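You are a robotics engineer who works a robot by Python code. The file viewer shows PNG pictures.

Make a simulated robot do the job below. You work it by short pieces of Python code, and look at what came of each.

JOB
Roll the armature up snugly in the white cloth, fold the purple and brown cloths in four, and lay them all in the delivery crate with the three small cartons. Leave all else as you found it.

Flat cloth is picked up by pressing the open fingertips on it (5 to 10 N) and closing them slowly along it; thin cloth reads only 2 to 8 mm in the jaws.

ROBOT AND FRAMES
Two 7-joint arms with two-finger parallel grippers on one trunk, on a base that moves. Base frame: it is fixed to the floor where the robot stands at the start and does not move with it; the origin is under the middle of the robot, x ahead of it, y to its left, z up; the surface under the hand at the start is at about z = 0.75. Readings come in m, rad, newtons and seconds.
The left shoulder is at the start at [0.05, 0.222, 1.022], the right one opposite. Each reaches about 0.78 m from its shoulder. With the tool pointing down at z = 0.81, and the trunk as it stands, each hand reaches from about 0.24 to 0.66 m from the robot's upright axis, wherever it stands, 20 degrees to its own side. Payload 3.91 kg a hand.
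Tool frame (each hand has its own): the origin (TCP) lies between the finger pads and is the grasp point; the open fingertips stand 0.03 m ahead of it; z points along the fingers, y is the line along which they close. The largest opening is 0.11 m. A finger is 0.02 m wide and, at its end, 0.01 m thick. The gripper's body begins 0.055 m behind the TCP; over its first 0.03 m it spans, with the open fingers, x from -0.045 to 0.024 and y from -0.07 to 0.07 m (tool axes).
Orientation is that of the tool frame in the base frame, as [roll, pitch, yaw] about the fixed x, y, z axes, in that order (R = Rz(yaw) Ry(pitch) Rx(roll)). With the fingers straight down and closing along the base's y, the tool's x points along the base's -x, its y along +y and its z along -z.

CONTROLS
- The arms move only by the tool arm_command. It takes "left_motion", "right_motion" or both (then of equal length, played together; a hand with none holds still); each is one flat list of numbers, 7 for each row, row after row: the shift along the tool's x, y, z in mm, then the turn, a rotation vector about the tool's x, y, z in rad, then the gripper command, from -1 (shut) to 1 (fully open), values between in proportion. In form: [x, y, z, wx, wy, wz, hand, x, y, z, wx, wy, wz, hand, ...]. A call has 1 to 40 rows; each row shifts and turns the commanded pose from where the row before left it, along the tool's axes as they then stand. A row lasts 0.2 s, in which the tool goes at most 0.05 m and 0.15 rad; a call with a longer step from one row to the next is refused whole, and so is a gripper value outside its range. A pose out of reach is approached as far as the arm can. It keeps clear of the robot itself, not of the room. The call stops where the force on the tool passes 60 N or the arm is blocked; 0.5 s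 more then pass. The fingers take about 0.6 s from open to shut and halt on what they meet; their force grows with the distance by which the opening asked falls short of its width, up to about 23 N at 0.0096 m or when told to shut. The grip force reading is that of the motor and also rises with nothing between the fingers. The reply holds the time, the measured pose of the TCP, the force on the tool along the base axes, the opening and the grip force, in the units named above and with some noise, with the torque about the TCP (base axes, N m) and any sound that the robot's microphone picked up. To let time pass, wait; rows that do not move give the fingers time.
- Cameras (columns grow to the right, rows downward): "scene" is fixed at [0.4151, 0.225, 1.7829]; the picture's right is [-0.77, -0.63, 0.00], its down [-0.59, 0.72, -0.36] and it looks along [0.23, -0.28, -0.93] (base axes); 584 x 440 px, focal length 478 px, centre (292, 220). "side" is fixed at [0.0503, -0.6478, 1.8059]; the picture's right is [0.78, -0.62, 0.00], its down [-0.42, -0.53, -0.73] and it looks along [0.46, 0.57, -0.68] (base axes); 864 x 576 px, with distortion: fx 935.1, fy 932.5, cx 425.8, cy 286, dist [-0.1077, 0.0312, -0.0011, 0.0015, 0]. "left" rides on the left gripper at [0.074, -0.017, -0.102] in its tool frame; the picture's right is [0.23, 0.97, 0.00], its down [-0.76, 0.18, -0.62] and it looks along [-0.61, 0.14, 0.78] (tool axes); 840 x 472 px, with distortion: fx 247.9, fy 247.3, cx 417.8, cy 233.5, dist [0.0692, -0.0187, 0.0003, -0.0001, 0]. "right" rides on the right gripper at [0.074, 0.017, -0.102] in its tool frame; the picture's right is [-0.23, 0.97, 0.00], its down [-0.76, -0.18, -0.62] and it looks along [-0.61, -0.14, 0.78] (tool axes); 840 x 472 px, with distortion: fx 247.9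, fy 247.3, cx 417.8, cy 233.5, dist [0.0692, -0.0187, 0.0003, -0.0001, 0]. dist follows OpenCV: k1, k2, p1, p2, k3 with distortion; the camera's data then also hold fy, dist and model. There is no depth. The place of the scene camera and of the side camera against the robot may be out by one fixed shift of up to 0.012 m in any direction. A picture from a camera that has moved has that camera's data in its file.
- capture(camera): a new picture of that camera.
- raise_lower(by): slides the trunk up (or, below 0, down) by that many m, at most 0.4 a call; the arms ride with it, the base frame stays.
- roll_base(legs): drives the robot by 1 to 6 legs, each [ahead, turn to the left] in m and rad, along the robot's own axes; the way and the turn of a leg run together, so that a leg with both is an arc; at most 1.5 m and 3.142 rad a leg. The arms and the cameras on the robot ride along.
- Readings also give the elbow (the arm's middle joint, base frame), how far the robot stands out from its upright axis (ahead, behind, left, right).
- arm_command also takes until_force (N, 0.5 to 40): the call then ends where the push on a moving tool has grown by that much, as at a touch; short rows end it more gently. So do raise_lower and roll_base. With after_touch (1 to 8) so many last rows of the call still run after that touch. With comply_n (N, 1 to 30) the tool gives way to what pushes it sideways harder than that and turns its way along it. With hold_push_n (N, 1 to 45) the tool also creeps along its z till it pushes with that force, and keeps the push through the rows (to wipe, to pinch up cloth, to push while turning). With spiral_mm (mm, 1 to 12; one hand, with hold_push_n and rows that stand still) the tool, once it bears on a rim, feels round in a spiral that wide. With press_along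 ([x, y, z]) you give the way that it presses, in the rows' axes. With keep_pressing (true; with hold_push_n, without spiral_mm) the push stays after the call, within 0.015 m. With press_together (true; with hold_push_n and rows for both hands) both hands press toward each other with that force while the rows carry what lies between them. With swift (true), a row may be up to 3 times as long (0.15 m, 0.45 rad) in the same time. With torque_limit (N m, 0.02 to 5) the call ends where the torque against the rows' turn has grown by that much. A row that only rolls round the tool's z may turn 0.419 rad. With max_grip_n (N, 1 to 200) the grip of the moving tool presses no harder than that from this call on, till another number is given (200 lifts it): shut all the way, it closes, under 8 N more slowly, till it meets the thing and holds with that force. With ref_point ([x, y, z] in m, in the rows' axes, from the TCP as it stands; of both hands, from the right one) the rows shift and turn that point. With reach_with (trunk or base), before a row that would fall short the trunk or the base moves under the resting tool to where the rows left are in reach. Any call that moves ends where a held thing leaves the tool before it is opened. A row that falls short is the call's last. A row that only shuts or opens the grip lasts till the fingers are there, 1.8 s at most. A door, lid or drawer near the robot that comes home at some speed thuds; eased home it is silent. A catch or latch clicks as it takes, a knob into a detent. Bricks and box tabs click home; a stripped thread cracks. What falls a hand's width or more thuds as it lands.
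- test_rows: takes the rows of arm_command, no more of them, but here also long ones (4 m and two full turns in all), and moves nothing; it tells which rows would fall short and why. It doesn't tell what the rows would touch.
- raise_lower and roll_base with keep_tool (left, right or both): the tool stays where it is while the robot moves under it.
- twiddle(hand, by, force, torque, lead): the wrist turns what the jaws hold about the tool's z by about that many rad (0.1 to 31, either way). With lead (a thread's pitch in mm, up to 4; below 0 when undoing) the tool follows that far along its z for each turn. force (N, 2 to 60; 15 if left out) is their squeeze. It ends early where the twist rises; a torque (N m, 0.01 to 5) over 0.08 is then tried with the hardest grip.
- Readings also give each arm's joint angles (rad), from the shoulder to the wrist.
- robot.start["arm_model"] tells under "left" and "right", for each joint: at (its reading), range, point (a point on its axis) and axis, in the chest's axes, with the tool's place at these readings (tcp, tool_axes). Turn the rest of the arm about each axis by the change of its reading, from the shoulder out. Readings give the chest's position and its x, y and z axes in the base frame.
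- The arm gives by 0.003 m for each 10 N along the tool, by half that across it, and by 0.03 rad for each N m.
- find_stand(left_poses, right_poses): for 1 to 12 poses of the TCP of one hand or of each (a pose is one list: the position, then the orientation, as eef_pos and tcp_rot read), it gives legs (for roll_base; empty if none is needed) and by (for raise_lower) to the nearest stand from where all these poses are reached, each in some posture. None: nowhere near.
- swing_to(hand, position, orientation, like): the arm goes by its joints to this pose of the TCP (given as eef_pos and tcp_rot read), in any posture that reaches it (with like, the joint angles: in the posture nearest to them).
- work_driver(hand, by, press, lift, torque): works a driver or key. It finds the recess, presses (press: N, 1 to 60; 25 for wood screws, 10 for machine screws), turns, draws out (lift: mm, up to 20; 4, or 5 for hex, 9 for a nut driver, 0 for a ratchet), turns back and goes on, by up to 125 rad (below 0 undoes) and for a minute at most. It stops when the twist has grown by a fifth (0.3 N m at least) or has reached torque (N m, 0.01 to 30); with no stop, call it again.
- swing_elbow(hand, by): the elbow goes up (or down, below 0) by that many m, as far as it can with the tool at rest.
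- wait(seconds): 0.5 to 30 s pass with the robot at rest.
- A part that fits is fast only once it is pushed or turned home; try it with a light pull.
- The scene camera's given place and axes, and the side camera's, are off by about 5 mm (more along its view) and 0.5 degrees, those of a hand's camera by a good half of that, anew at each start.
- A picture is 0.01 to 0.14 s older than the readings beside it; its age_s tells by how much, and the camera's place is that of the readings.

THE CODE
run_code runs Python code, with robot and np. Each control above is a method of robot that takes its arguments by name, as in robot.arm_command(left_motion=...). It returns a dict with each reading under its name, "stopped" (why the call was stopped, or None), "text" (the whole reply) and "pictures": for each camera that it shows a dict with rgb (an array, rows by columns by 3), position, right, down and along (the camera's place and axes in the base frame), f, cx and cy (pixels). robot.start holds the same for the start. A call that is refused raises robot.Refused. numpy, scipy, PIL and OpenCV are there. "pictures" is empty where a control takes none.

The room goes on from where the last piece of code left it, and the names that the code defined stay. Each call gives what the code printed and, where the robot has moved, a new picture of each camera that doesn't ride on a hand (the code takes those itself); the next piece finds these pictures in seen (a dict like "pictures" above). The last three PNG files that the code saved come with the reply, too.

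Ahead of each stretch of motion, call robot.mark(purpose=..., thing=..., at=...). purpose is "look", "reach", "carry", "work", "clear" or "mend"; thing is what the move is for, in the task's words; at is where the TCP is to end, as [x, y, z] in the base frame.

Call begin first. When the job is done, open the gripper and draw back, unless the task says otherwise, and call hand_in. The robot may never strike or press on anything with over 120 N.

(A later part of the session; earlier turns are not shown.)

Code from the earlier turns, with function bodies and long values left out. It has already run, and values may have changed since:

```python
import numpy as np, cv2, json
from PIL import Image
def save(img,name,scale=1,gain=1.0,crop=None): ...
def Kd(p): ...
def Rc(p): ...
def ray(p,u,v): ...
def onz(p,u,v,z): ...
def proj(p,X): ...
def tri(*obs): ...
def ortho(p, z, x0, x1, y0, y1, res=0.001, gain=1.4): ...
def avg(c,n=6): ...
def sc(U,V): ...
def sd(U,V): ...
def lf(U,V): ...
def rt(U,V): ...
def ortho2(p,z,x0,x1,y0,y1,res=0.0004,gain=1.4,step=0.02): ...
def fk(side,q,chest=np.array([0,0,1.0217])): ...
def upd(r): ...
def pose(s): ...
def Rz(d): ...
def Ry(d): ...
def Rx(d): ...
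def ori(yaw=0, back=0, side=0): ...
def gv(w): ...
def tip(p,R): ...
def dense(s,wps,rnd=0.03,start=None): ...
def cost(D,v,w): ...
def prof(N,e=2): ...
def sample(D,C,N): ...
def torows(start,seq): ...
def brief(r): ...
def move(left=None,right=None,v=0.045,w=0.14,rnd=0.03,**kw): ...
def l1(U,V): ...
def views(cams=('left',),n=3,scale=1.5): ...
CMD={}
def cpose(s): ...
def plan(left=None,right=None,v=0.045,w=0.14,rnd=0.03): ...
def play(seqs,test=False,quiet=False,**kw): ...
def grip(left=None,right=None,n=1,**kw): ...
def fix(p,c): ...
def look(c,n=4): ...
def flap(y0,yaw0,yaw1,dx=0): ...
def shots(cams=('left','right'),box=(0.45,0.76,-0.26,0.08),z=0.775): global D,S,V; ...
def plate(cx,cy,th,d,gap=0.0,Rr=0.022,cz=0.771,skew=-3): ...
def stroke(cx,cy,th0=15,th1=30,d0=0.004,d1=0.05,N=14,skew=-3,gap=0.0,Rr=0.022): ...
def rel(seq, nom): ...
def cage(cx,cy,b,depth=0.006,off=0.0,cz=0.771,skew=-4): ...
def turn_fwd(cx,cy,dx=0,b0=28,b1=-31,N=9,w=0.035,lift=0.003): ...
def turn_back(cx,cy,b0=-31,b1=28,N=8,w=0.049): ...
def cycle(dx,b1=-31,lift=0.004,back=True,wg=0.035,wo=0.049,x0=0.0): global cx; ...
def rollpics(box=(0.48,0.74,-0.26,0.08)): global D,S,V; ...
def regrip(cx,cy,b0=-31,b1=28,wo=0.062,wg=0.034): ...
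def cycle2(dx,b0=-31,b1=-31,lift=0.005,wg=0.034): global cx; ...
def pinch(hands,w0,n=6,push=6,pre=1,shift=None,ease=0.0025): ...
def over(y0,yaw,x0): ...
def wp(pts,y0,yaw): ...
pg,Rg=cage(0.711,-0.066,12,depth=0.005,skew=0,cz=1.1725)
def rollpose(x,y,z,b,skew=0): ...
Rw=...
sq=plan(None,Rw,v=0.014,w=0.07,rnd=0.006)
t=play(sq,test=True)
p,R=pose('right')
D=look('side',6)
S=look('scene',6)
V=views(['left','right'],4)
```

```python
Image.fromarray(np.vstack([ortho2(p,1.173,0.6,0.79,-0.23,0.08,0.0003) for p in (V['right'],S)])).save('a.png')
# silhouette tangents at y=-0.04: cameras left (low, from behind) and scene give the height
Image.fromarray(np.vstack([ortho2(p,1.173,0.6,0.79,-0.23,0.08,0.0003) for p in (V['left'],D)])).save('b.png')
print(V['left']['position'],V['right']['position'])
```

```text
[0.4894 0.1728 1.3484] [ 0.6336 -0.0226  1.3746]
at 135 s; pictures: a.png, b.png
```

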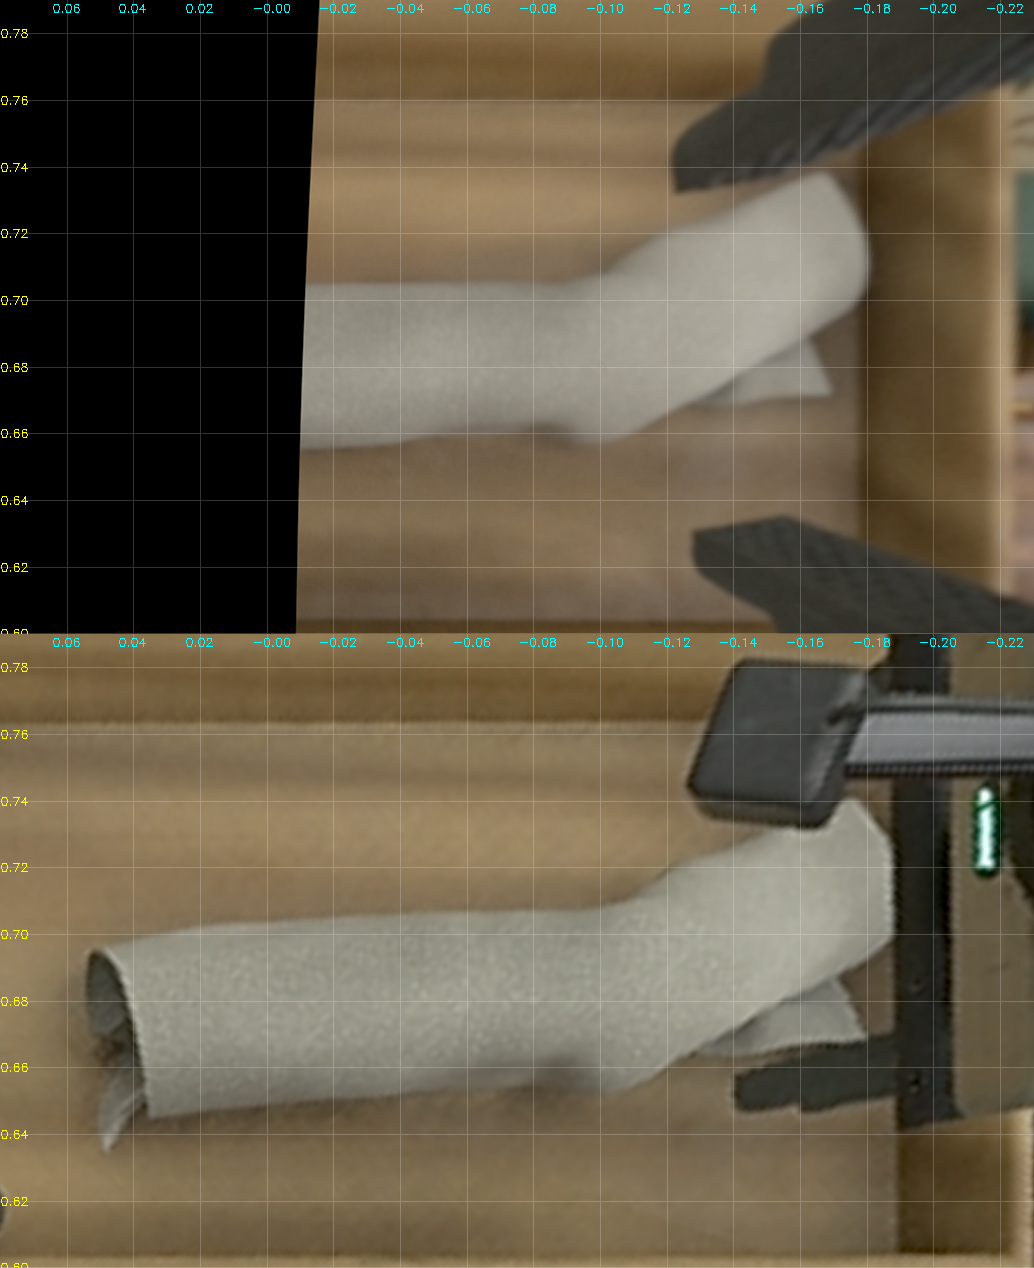

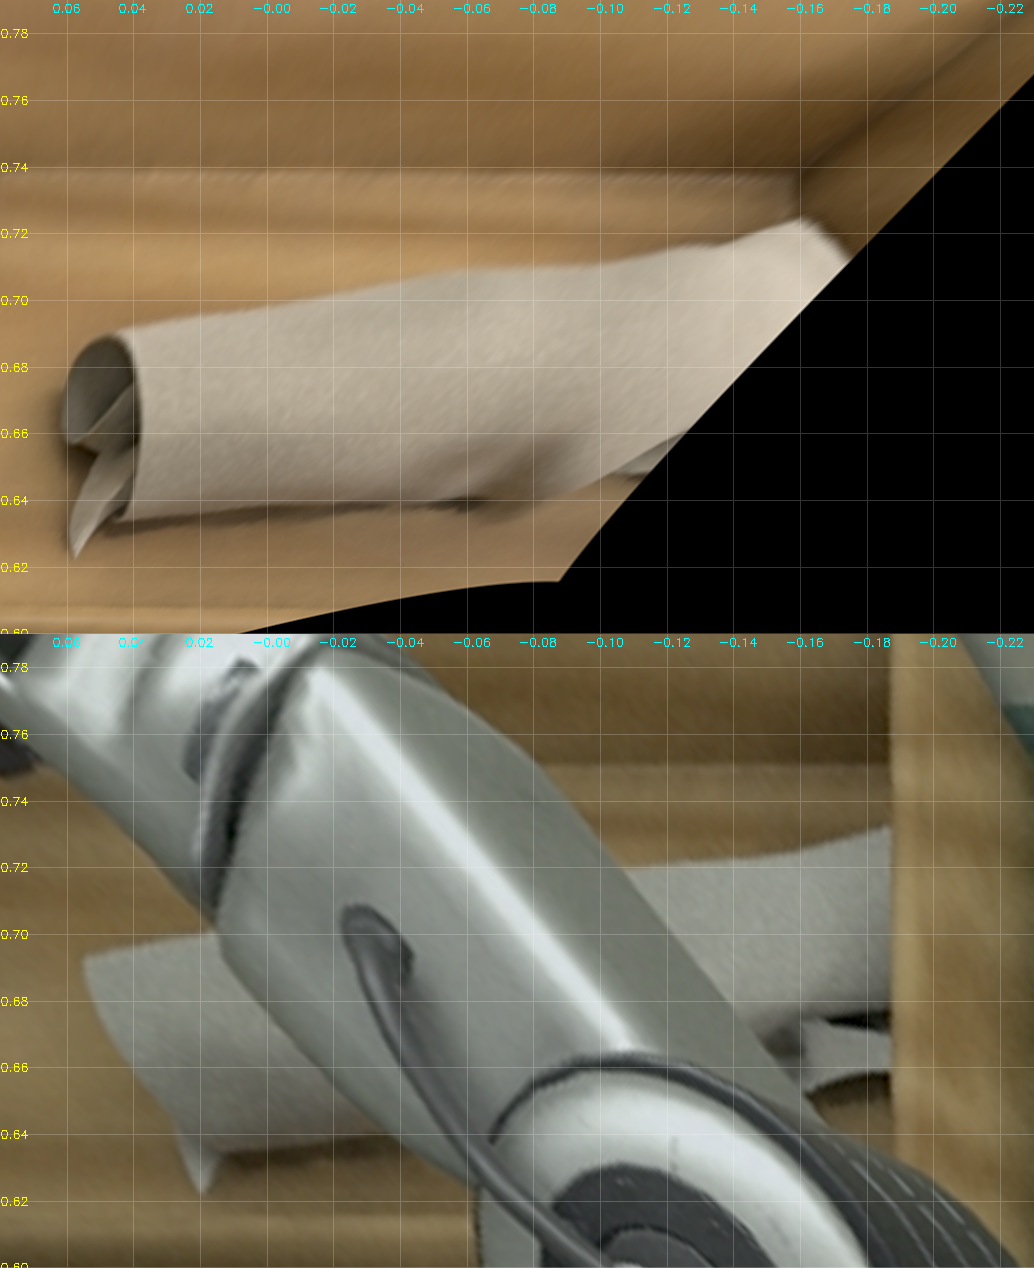

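```python
Ryp=ori(0,17)
pyp=np.array([0.628,-0.05,1.1895])
Rb=Rz(54)@ori(-180,30)
pbl=tip([0.7025,0.073,0.759],Rb)
Lw=[([0.615,0.06,1.285],ori(0,21)),(pyp+[0,0,0.06],Ryp),(pyp+[0,0,0.004],)]
Rw=[([0.50,-0.20,1.27],ori(-90,20)),([0.47,-0.19,0.95],Rz(25)@ori(-140,22)),([0.60,-0.03,0.86],Rb,0.07),(pbl-0.055*Rb[:,2],)]
sq=plan(None,Rw,v=0.045,rnd=0.04)
sl=plan(Lw,None,v=0.03,rnd=0.02)['left']
N=len(sq['right']);n0=3
print(N,len(sl))
sq['left']=([tuple(cpose('left'))+(0.043,)]*n0+sl+[sl[-1]]*N)[:N]
t=play(sq,test=True);assert 'every row' in t['text']
robot.mark(purpose='carry',thing='yellow carton',at=list(pyp))
r=play(sq)
V=views(['left','right']);S=look('scene');D=look('side')
save(np.vstack([V[c]['rgb'] for c in V]),'l.png',1.5,1.3)
Image.fromarray(ortho2(V['right'],0.775,0.62,0.79,0.0,0.16,0.0003)).save('a.png')
```

```text
20 12
20 rows: every row is in reach
left [ 0.6282 -0.0503  1.1933] z [ 0.29  0.   -0.96] x [-0.96 -0.   -0.29] w 0.0487 g 13.6 F [1.4, 0.2, 0.0] el [0.451, 0.204, 1.314] q [2.004, 0.007, -1.553, 1.155, 1.684, -1.642, 1.157]
right [0.6759 0.0378 0.8316] z [ 0.29  0.4  -0.87] x [0.51 0.7  0.49] w 0.0699 g 0.1 F [-2.1, -2.0, 0.7] el [0.462, -0.2579, 1.096] q [1.267, 0.185, -1.759, 1.141, -1.805, 0.714, 0.103]
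t 139.1 stopped None chest [0.1304, -0.0001, 1.1886] ["left joints allow a turn about the tool's z of: [4.014, -1.92]", "right joints allow a turn about the tool's z of: [3.491, -3.142]"]
at 139 s; pictures: scene, side, l.png, a.png
```

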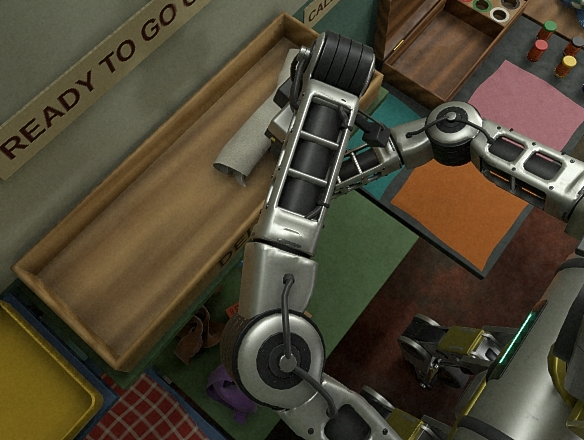

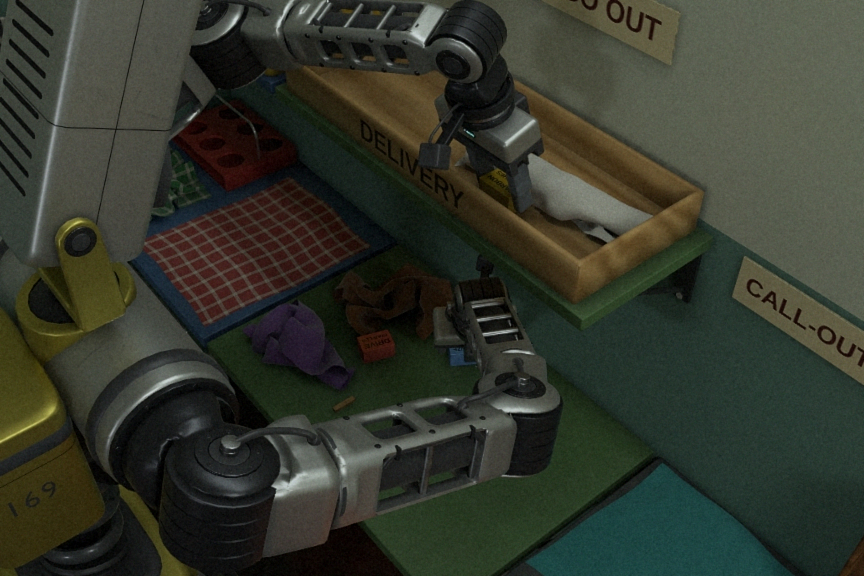

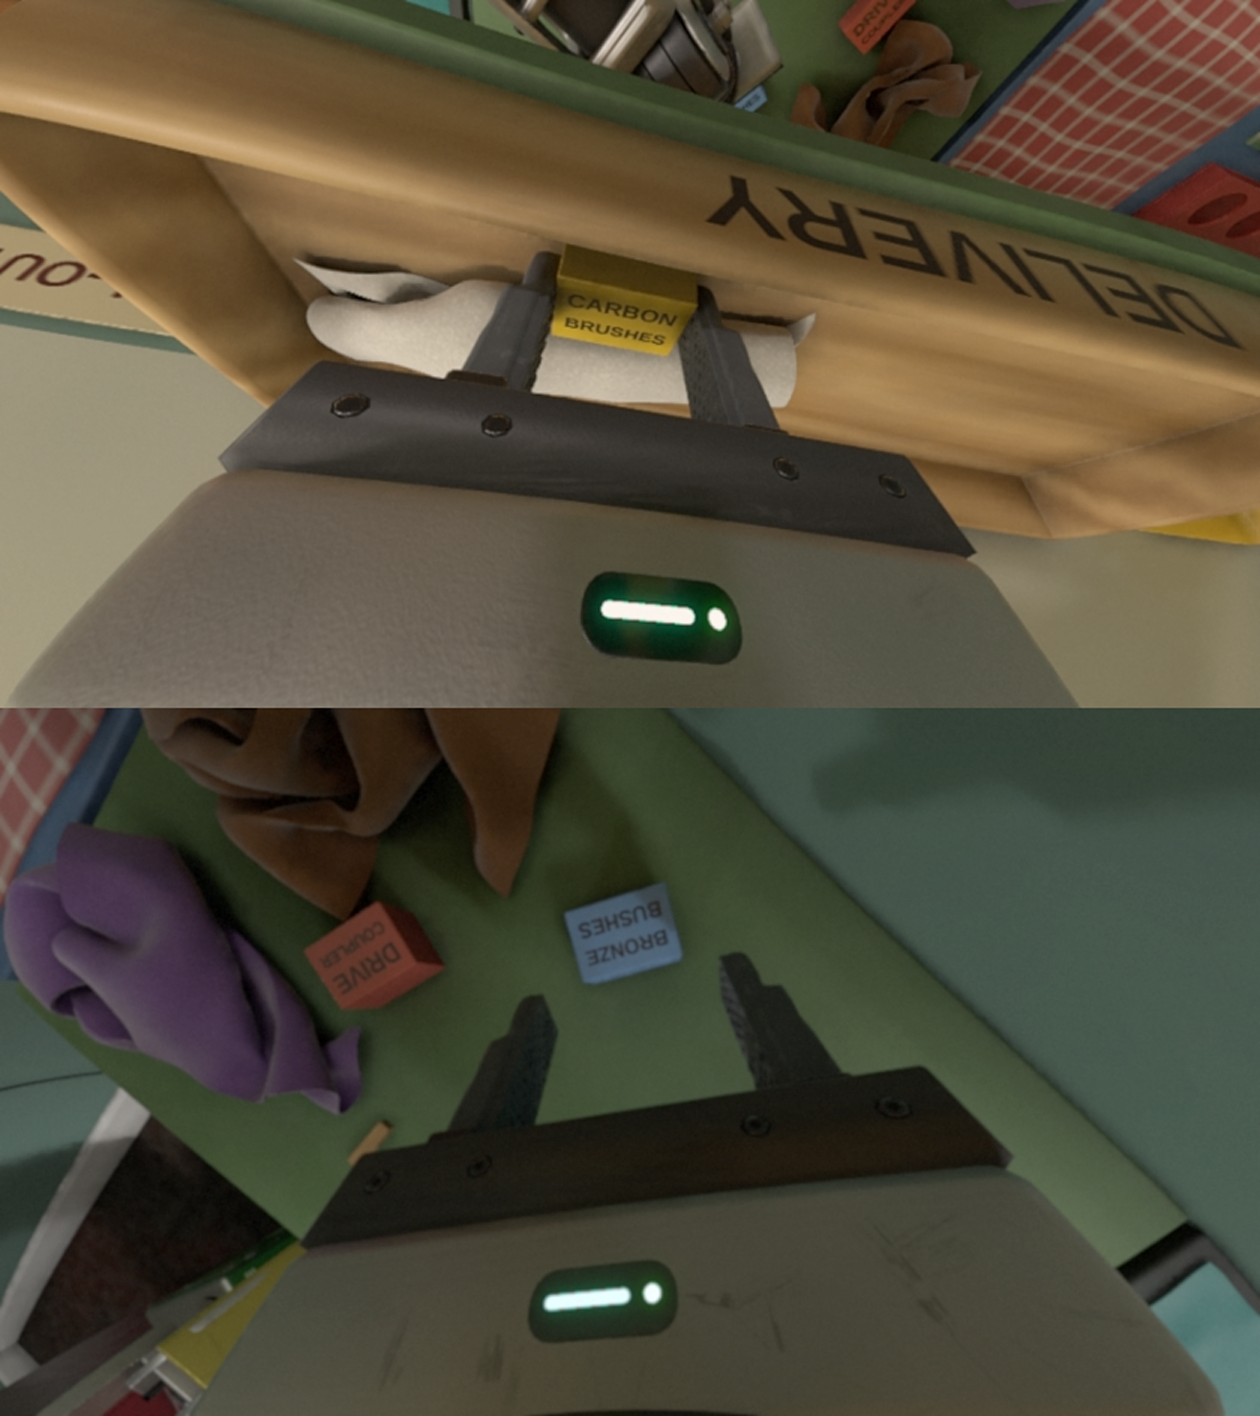

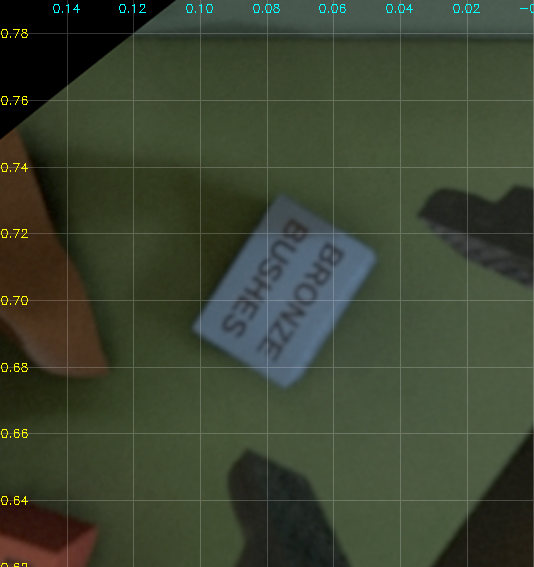

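```python
Rb=Rz(56)@ori(-180,30)
pbl=tip([0.7045,0.077,0.7595],Rb)
robot.mark(purpose='reach',thing='blue carton',at=list(pbl))
r=move(left=[(pyp+[0.001,0,-0.0005],)],right=[(pbl,Rb,0.068)],v=0.02,quiet=True)
r=grip(left=0.066,right=0.043)
Rr0=Rz(-108.5)@ori(0,27)
prd=tip([0.600,0.160,0.7595],Rr0)
Lw=[(pyp+[-0.003,0.003,0.075],),([0.50,0.14,1.27],ori(-15,22)),([0.47,0.24,0.96],Rz(-70)@ori(0,15)),([0.56,0.22,0.87],Rr0,0.068),(prd-0.05*Rr0[:,2],)]
Rbc=ori(-180,30)
Rw=[(pbl+[-0.01,-0.012,0.05],),([0.50,-0.13,0.88],Rz(25)@ori(-180,26)),([0.48,-0.17,1.27],Rbc),([0.70,-0.10,1.275],)]
sq=plan(Lw,Rw,v=0.045,rnd=0.035)
t=play(sq,test=True)
for s in sq: print(s,[ (q[0].round(2).tolist()) for q in sq[s][::3]])
```

```text
left [ 0.6289 -0.0496  1.1894] z [ 0.29  0.   -0.96] x [-0.96 -0.   -0.29] w 0.0658 g 0.0 F [-0.2, -1.3, -0.5] el [0.452, 0.205, 1.312] q [1.997, 0.01, -1.555, 1.164, 1.679, -1.637, 1.162]
right [0.6942 0.0636 0.7848] z [ 0.28  0.42 -0.87] x [0.48 0.72 0.5 ] w 0.0493 g 14.5 F [0.9, -1.9, 0.3] el [0.45, -0.199, 1.063] q [1.143, -0.01, -1.703, 0.756, -1.672, 0.665, -0.215]
t 141.2 stopped None chest [0.1304, -0.0, 1.1886] ["left joints allow a turn about the tool's z of: [4.014, -1.92]", "right joints allow a turn about the tool's z of: [3.142, -2.793]"]
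23 rows: every row is in reach
left [[0.63, -0.05, 1.21], [0.59, 0.01, 1.27], [0.52, 0.12, 1.27], [0.49, 0.17, 1.17], [0.48, 0.21, 1.05], [0.48, 0.24, 0.95], [0.53, 0.23, 0.9], [0.6, 0.2, 0.84]]
right [[0.69, 0.06, 0.8], [0.62, -0.01, 0.85], [0.53, -0.1, 0.87], [0.5, -0.14, 0.97], [0.49, -0.15, 1.1], [0.48, -0.17, 1.23], [0.58, -0.14, 1.27], [0.69, -0.1, 1.27]]
at 141 s; pictures: scene, side
```

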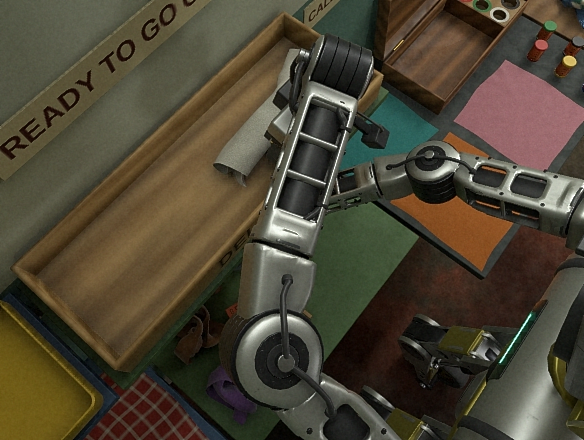

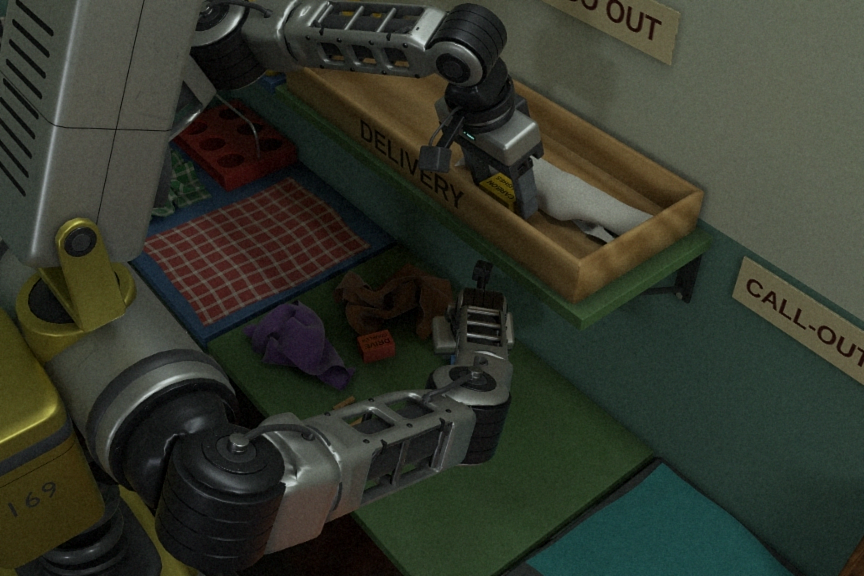

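```python
Lw=[(pyp+[-0.003,0.003,0.075],),([0.49,0.14,1.27],ori(-15,22)),([0.47,0.23,0.88],Rz(-85)@ori(0,22)),([0.56,0.21,0.845],Rr0,0.068),(prd-0.05*Rr0[:,2],)]
sq=plan(Lw,Rw,v=0.045,rnd=0.035)
t=play(sq,test=True);assert 'every row' in t['text']
robot.mark(purpose='carry',thing='blue carton',at=[0.70,-0.10,1.275])
r=play(sq)
V=views(['left','right']);S=look('scene');D=look('side')
save(np.vstack([V[c]['rgb'] for c in V]),'l.png',1.5,1.3)
Image.fromarray(np.hstack([ortho2(V['left'],0.775,0.53,0.7,0.08,0.24,0.0003),ortho2(V['right'],1.17,0.62,0.79,-0.22,0.02,0.0003)])).save('a.png')
```

```text
23 rows: every row is in reach
left [0.6117 0.194  0.8307] z [-0.14 -0.43 -0.89] x [ 0.28  0.85 -0.45] w 0.0687 g 0.1 F [-0.9, 0.1, -1.8] el [0.405, 0.403, 1.111] q [1.248, 0.717, -1.688, 1.246, 1.948, -1.115, -1.536]
right [ 0.6995 -0.0994  1.2756] z [ 0.5  -0.   -0.87] x [0.87 0.   0.5 ] w 0.0493 g 14.8 F [-1.7, -2.4, -2.4] el [0.434, -0.301, 1.325] q [2.058, 0.333, -1.485, 1.182, -1.63, 1.628, 0.843]
t 146.3 stopped None chest [0.1303, -0.0, 1.1888] ["left joints allow a turn about the tool's z of: [1.396, -4.887]", "right joints allow a turn about the tool's z of: [2.094, -3.84]"]
at 146 s; pictures: scene, side, l.png, a.png
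```

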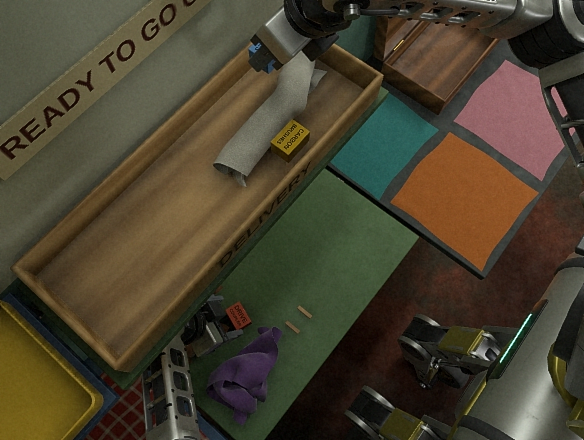

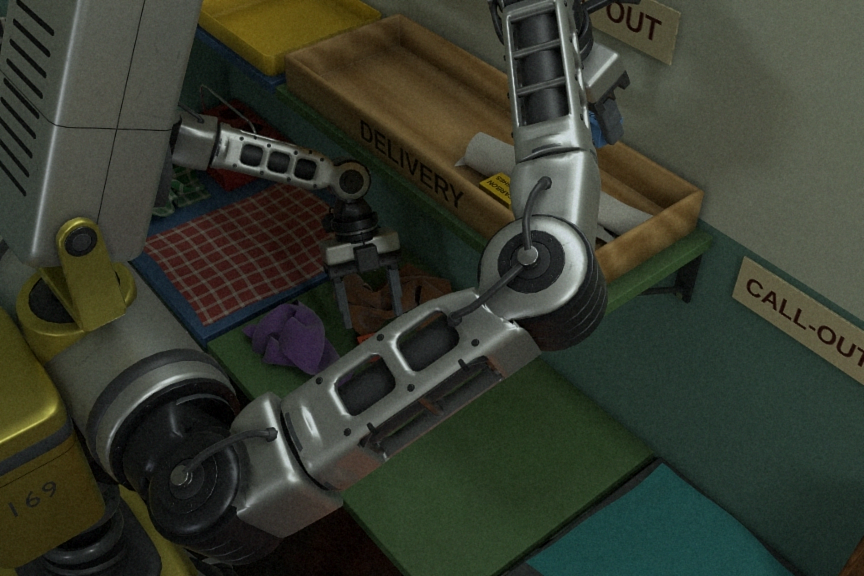

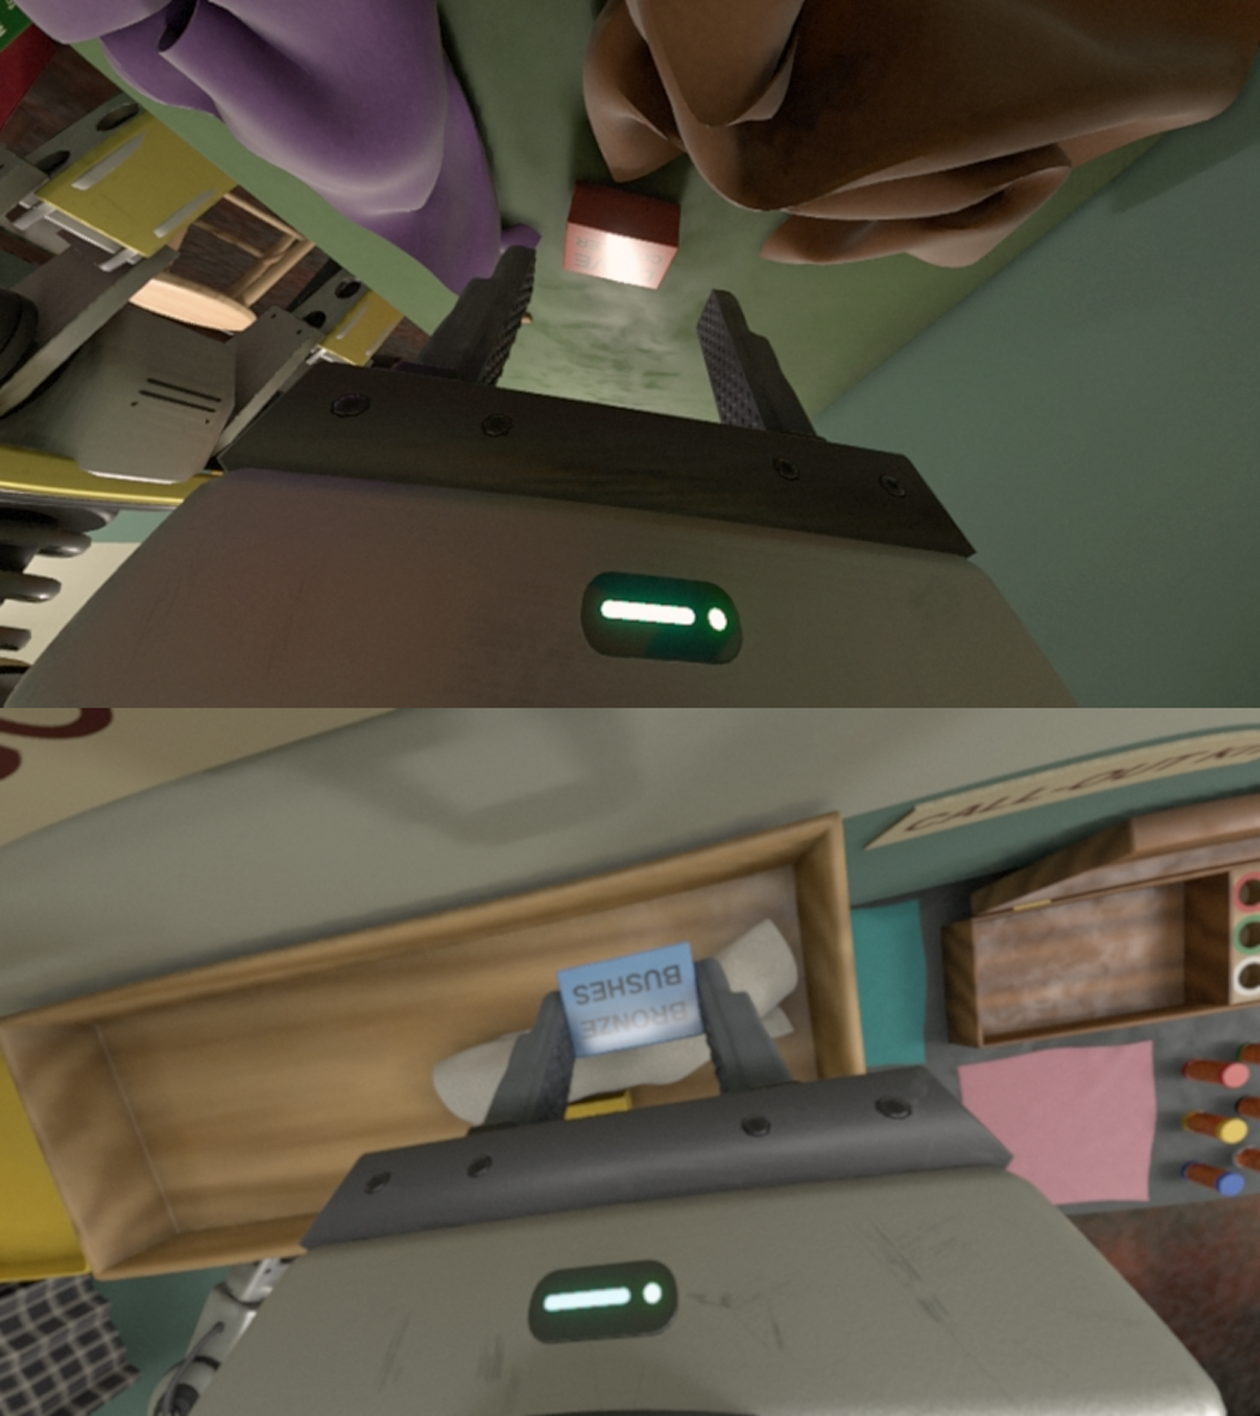

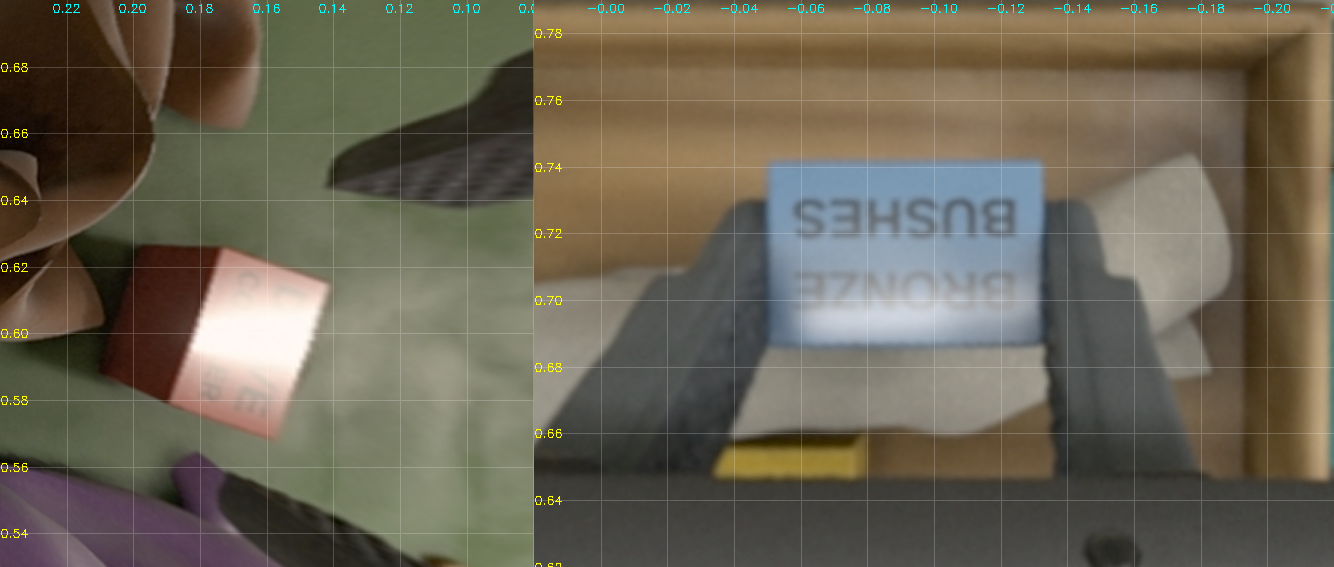

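```python
prd=tip([0.5968,0.163,0.7595],Rr0)
Rw=[([0.733,-0.10,1.235],),([0.734,-0.102,1.1905],),([0.733,-0.13,1.1895],),([0.716,-0.146,1.189],)]
sq=plan([(prd,Rr0,0.064)],Rw,v=0.016,rnd=0.008)
t=play(sq,test=True);assert 'every row' in t['text']
robot.mark(purpose='carry',thing='blue carton',at=[0.716,-0.146,1.187])
r=play(sq)
p,R=cpose('right');pl,Rl=cpose('left')
r=play({'left':[(pl,Rl,0.043)]*2,'right':[(p+[0,0,-0.0018],R,0.043)]*2})
V=views(['left','right']);S=look('scene');D=look('side')
save(np.vstack([V[c]['rgb'][:320,200:640] for c in V]),'l.png',2,1.3)
save(S['rgb'],'b.png',5,1.3,(180,20,390,200))
```

```text
11 rows: every row is in reach
left [0.6016 0.177  0.7867] z [-0.14 -0.43 -0.89] x [ 0.28  0.85 -0.45] w 0.0658 g 0.0 F [-0.6, 0.8, -0.3] el [0.406, 0.388, 1.087] q [1.157, 0.656, -1.688, 1.197, 1.913, -1.037, -1.546]
right [ 0.7156 -0.1462  1.1888] z [ 0.5  -0.   -0.87] x [0.87 0.   0.5 ] w 0.0493 g 15.1 F [-0.1, -0.7, -3.1] el [0.434, -0.352, 1.278] q [1.908, 0.518, -1.538, 1.384, -1.717, 1.485, 0.867]
t 148.9 stopped None chest [0.1304, -0.0, 1.1889] ["left joints allow a turn about the tool's z of: [1.396, -4.887]", "right joints allow a turn about the tool's z of: [2.094, -3.84]"]
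left [0.6016 0.177  0.7866] z [-0.14 -0.43 -0.89] x [ 0.28  0.85 -0.45] w 0.0487 g 13.8 F [-0.3, 1.1, -0.1] el [0.406, 0.388, 1.087] q [1.157, 0.656, -1.688, 1.197, 1.911, -1.037, -1.546]
right [ 0.7158 -0.146   1.1875] z [ 0.5  -0.   -0.87] x [0.87 0.   0.5 ] w 0.0493 g 14.8 F [-0.3, -1.4, -2.8] el [0.434, -0.352, 1.278] q [1.906, 0.518, -1.539, 1.386, -1.719, 1.482, 0.869]
t 149.6 stopped None chest [0.1304, -0.0, 1.1889] ["left joints allow a turn about the tool's z of: [1.396, -4.887]", "right joints allow a turn about the tool's z of: [2.094, -3.84]"]
at 150 s; pictures: scene, side, l.png, b.png
```

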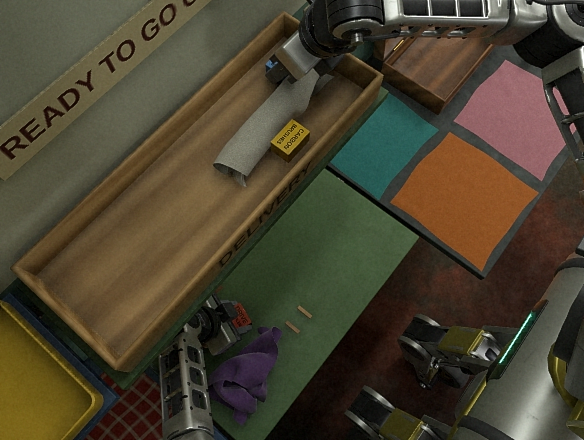

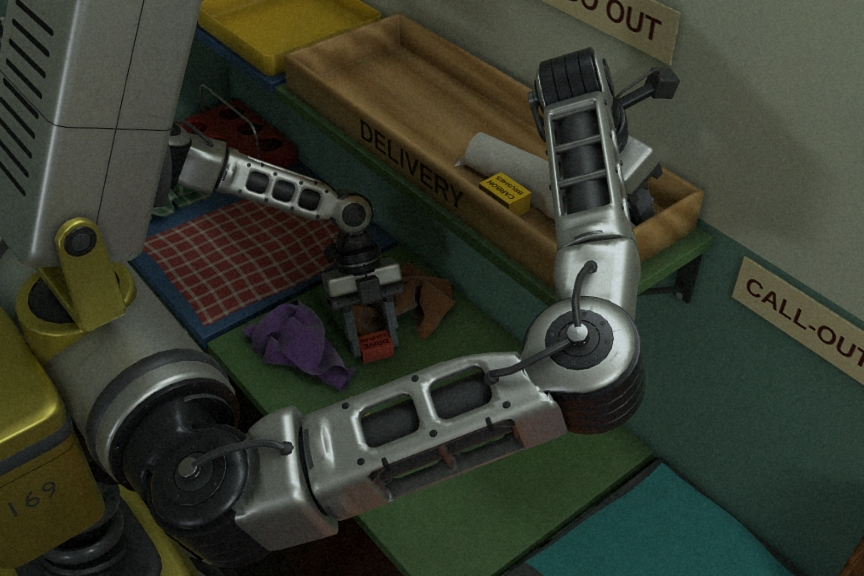

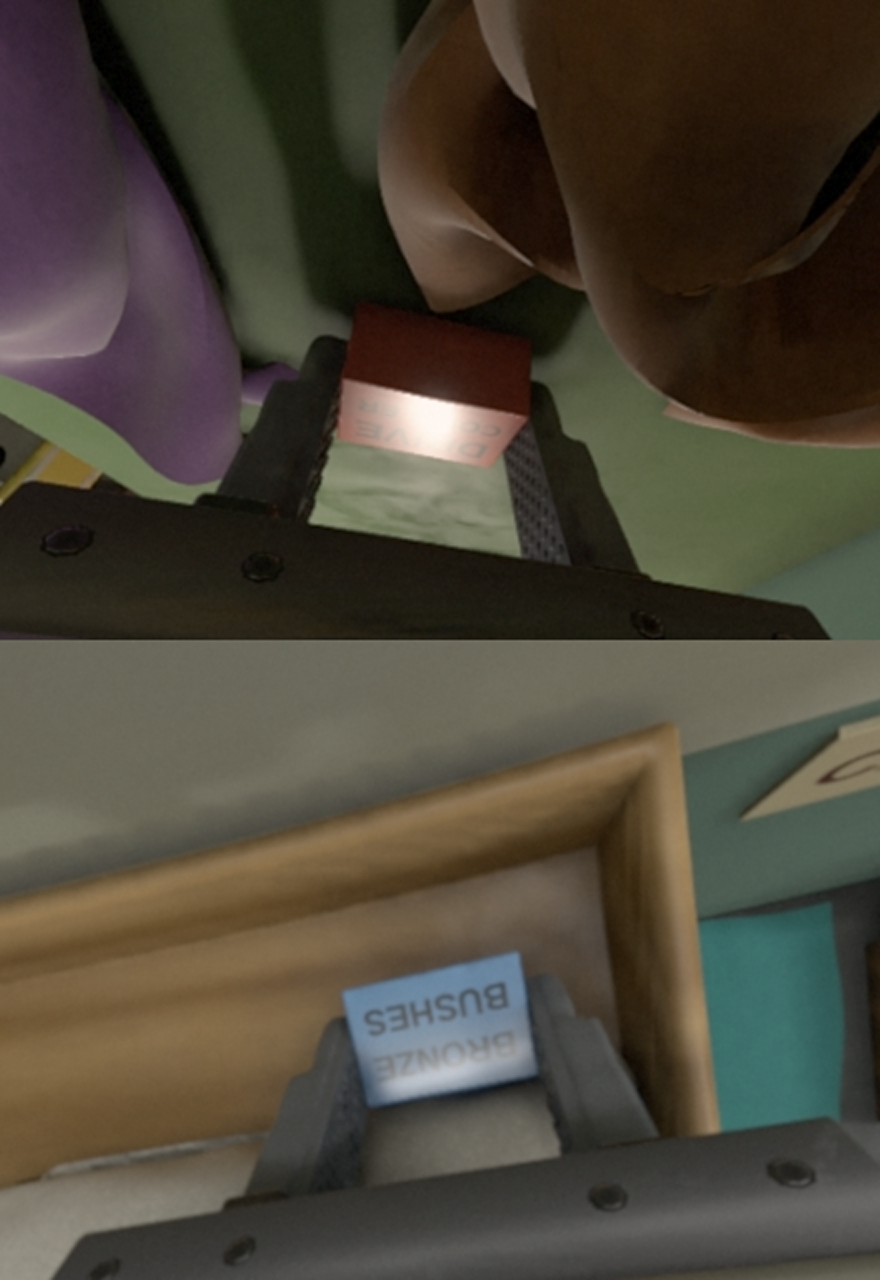

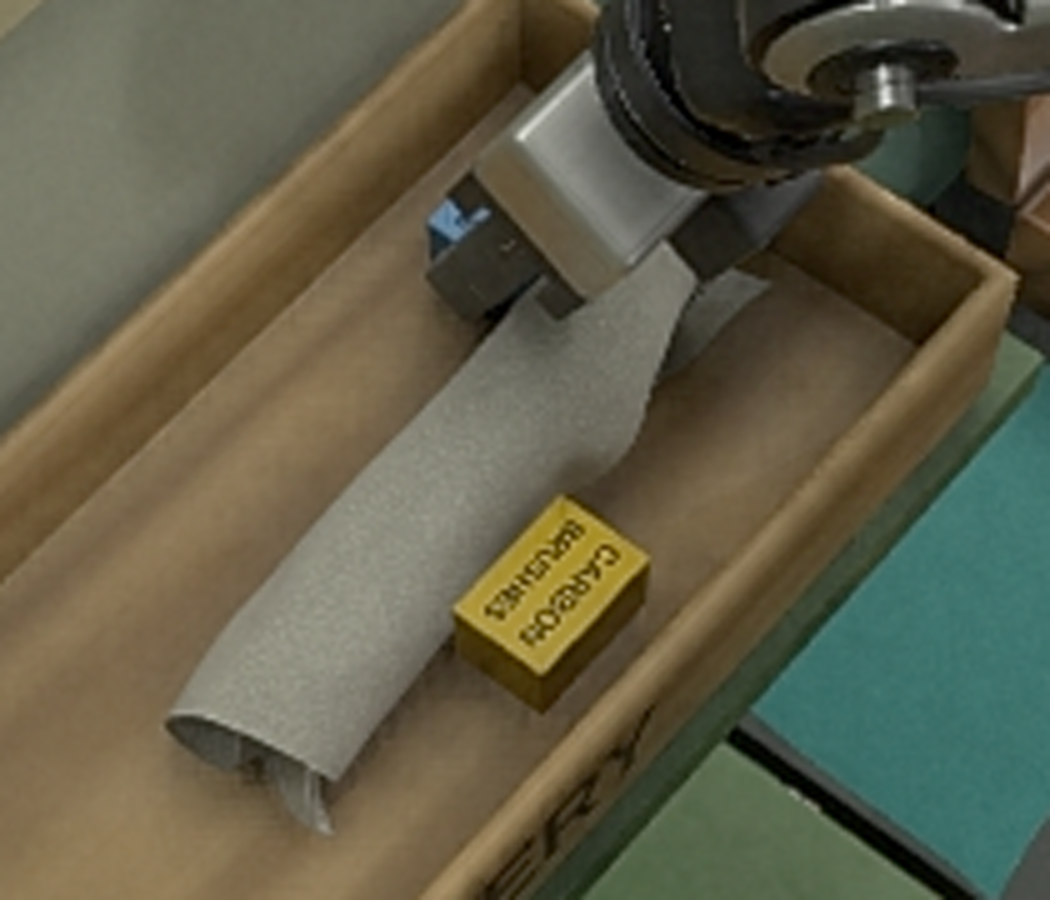

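```python
robot.mark(purpose='carry',thing='red carton',at=[0.72,-0.045,1.19])
r=grip(right=0.061,quiet=True)
p,R=cpose('right');pl,Rl=cpose('left')
Rrc=ori(0,27)
prc=np.array([0.733+0.003-0.0136,-0.045,1.152+0.0366+0.0005])
Rw=[(p-0.04*R[:,2]+[0,0,0.04],),([0.50,-0.19,1.27],ori(-140,25)),([0.47,-0.15,0.95],ori(-50,8),0.05),([0.50,0.03,0.88],ori(20,5))]
Lw=[(pl+[-0.005,0.005,0.06],),([0.47,0.21,0.87],Rz(-75)@ori(0,24)),([0.48,0.2,1.275],Rrc),([0.70,-0.03,1.28],),(prc+[0,0,0.055],),(prc+[0,0,0.003],)]
sq=plan(Lw,Rw,v=0.045,rnd=0.03)
t=play(sq,test=True);assert 'every row' in t['text']
r=play(sq)
V=views(['left','right']);S=look('scene');D=look('side')
save(np.vstack([V[c]['rgb'] for c in V]),'l.png',1.5,1.3)
save(S['rgb'],'b.png',6,1.4,(160,280,340,440))
```

```text
29 rows: every row is in reach
left [ 0.7223 -0.0453  1.1921] z [ 0.46 -0.   -0.89] x [-0.89  0.   -0.46] w 0.0487 g 14.1 F [-0.7, 0.5, -1.8] el [0.453, 0.169, 1.297] q [1.95, -0.112, -1.611, 0.796, 1.525, -1.484, 0.909]
right [0.4979 0.0289 0.8806] z [ 0.09 -0.   -1.  ] x [-0.94 -0.34 -0.08] w 0.0493 g 0.0 F [-1.0, -0.3, -1.3] el [0.475, -0.247, 1.153] q [1.468, 0.147, -1.859, 1.73, -1.813, 1.299, -1.848]
t 156.6 stopped None chest [0.1304, -0.0001, 1.1889] ["left joints allow a turn about the tool's z of: [3.84, -2.094]", "right joints allow a turn about the tool's z of: [5.411, -1.047]"]
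at 157 s; pictures: scene, side, l.png, b.png
```

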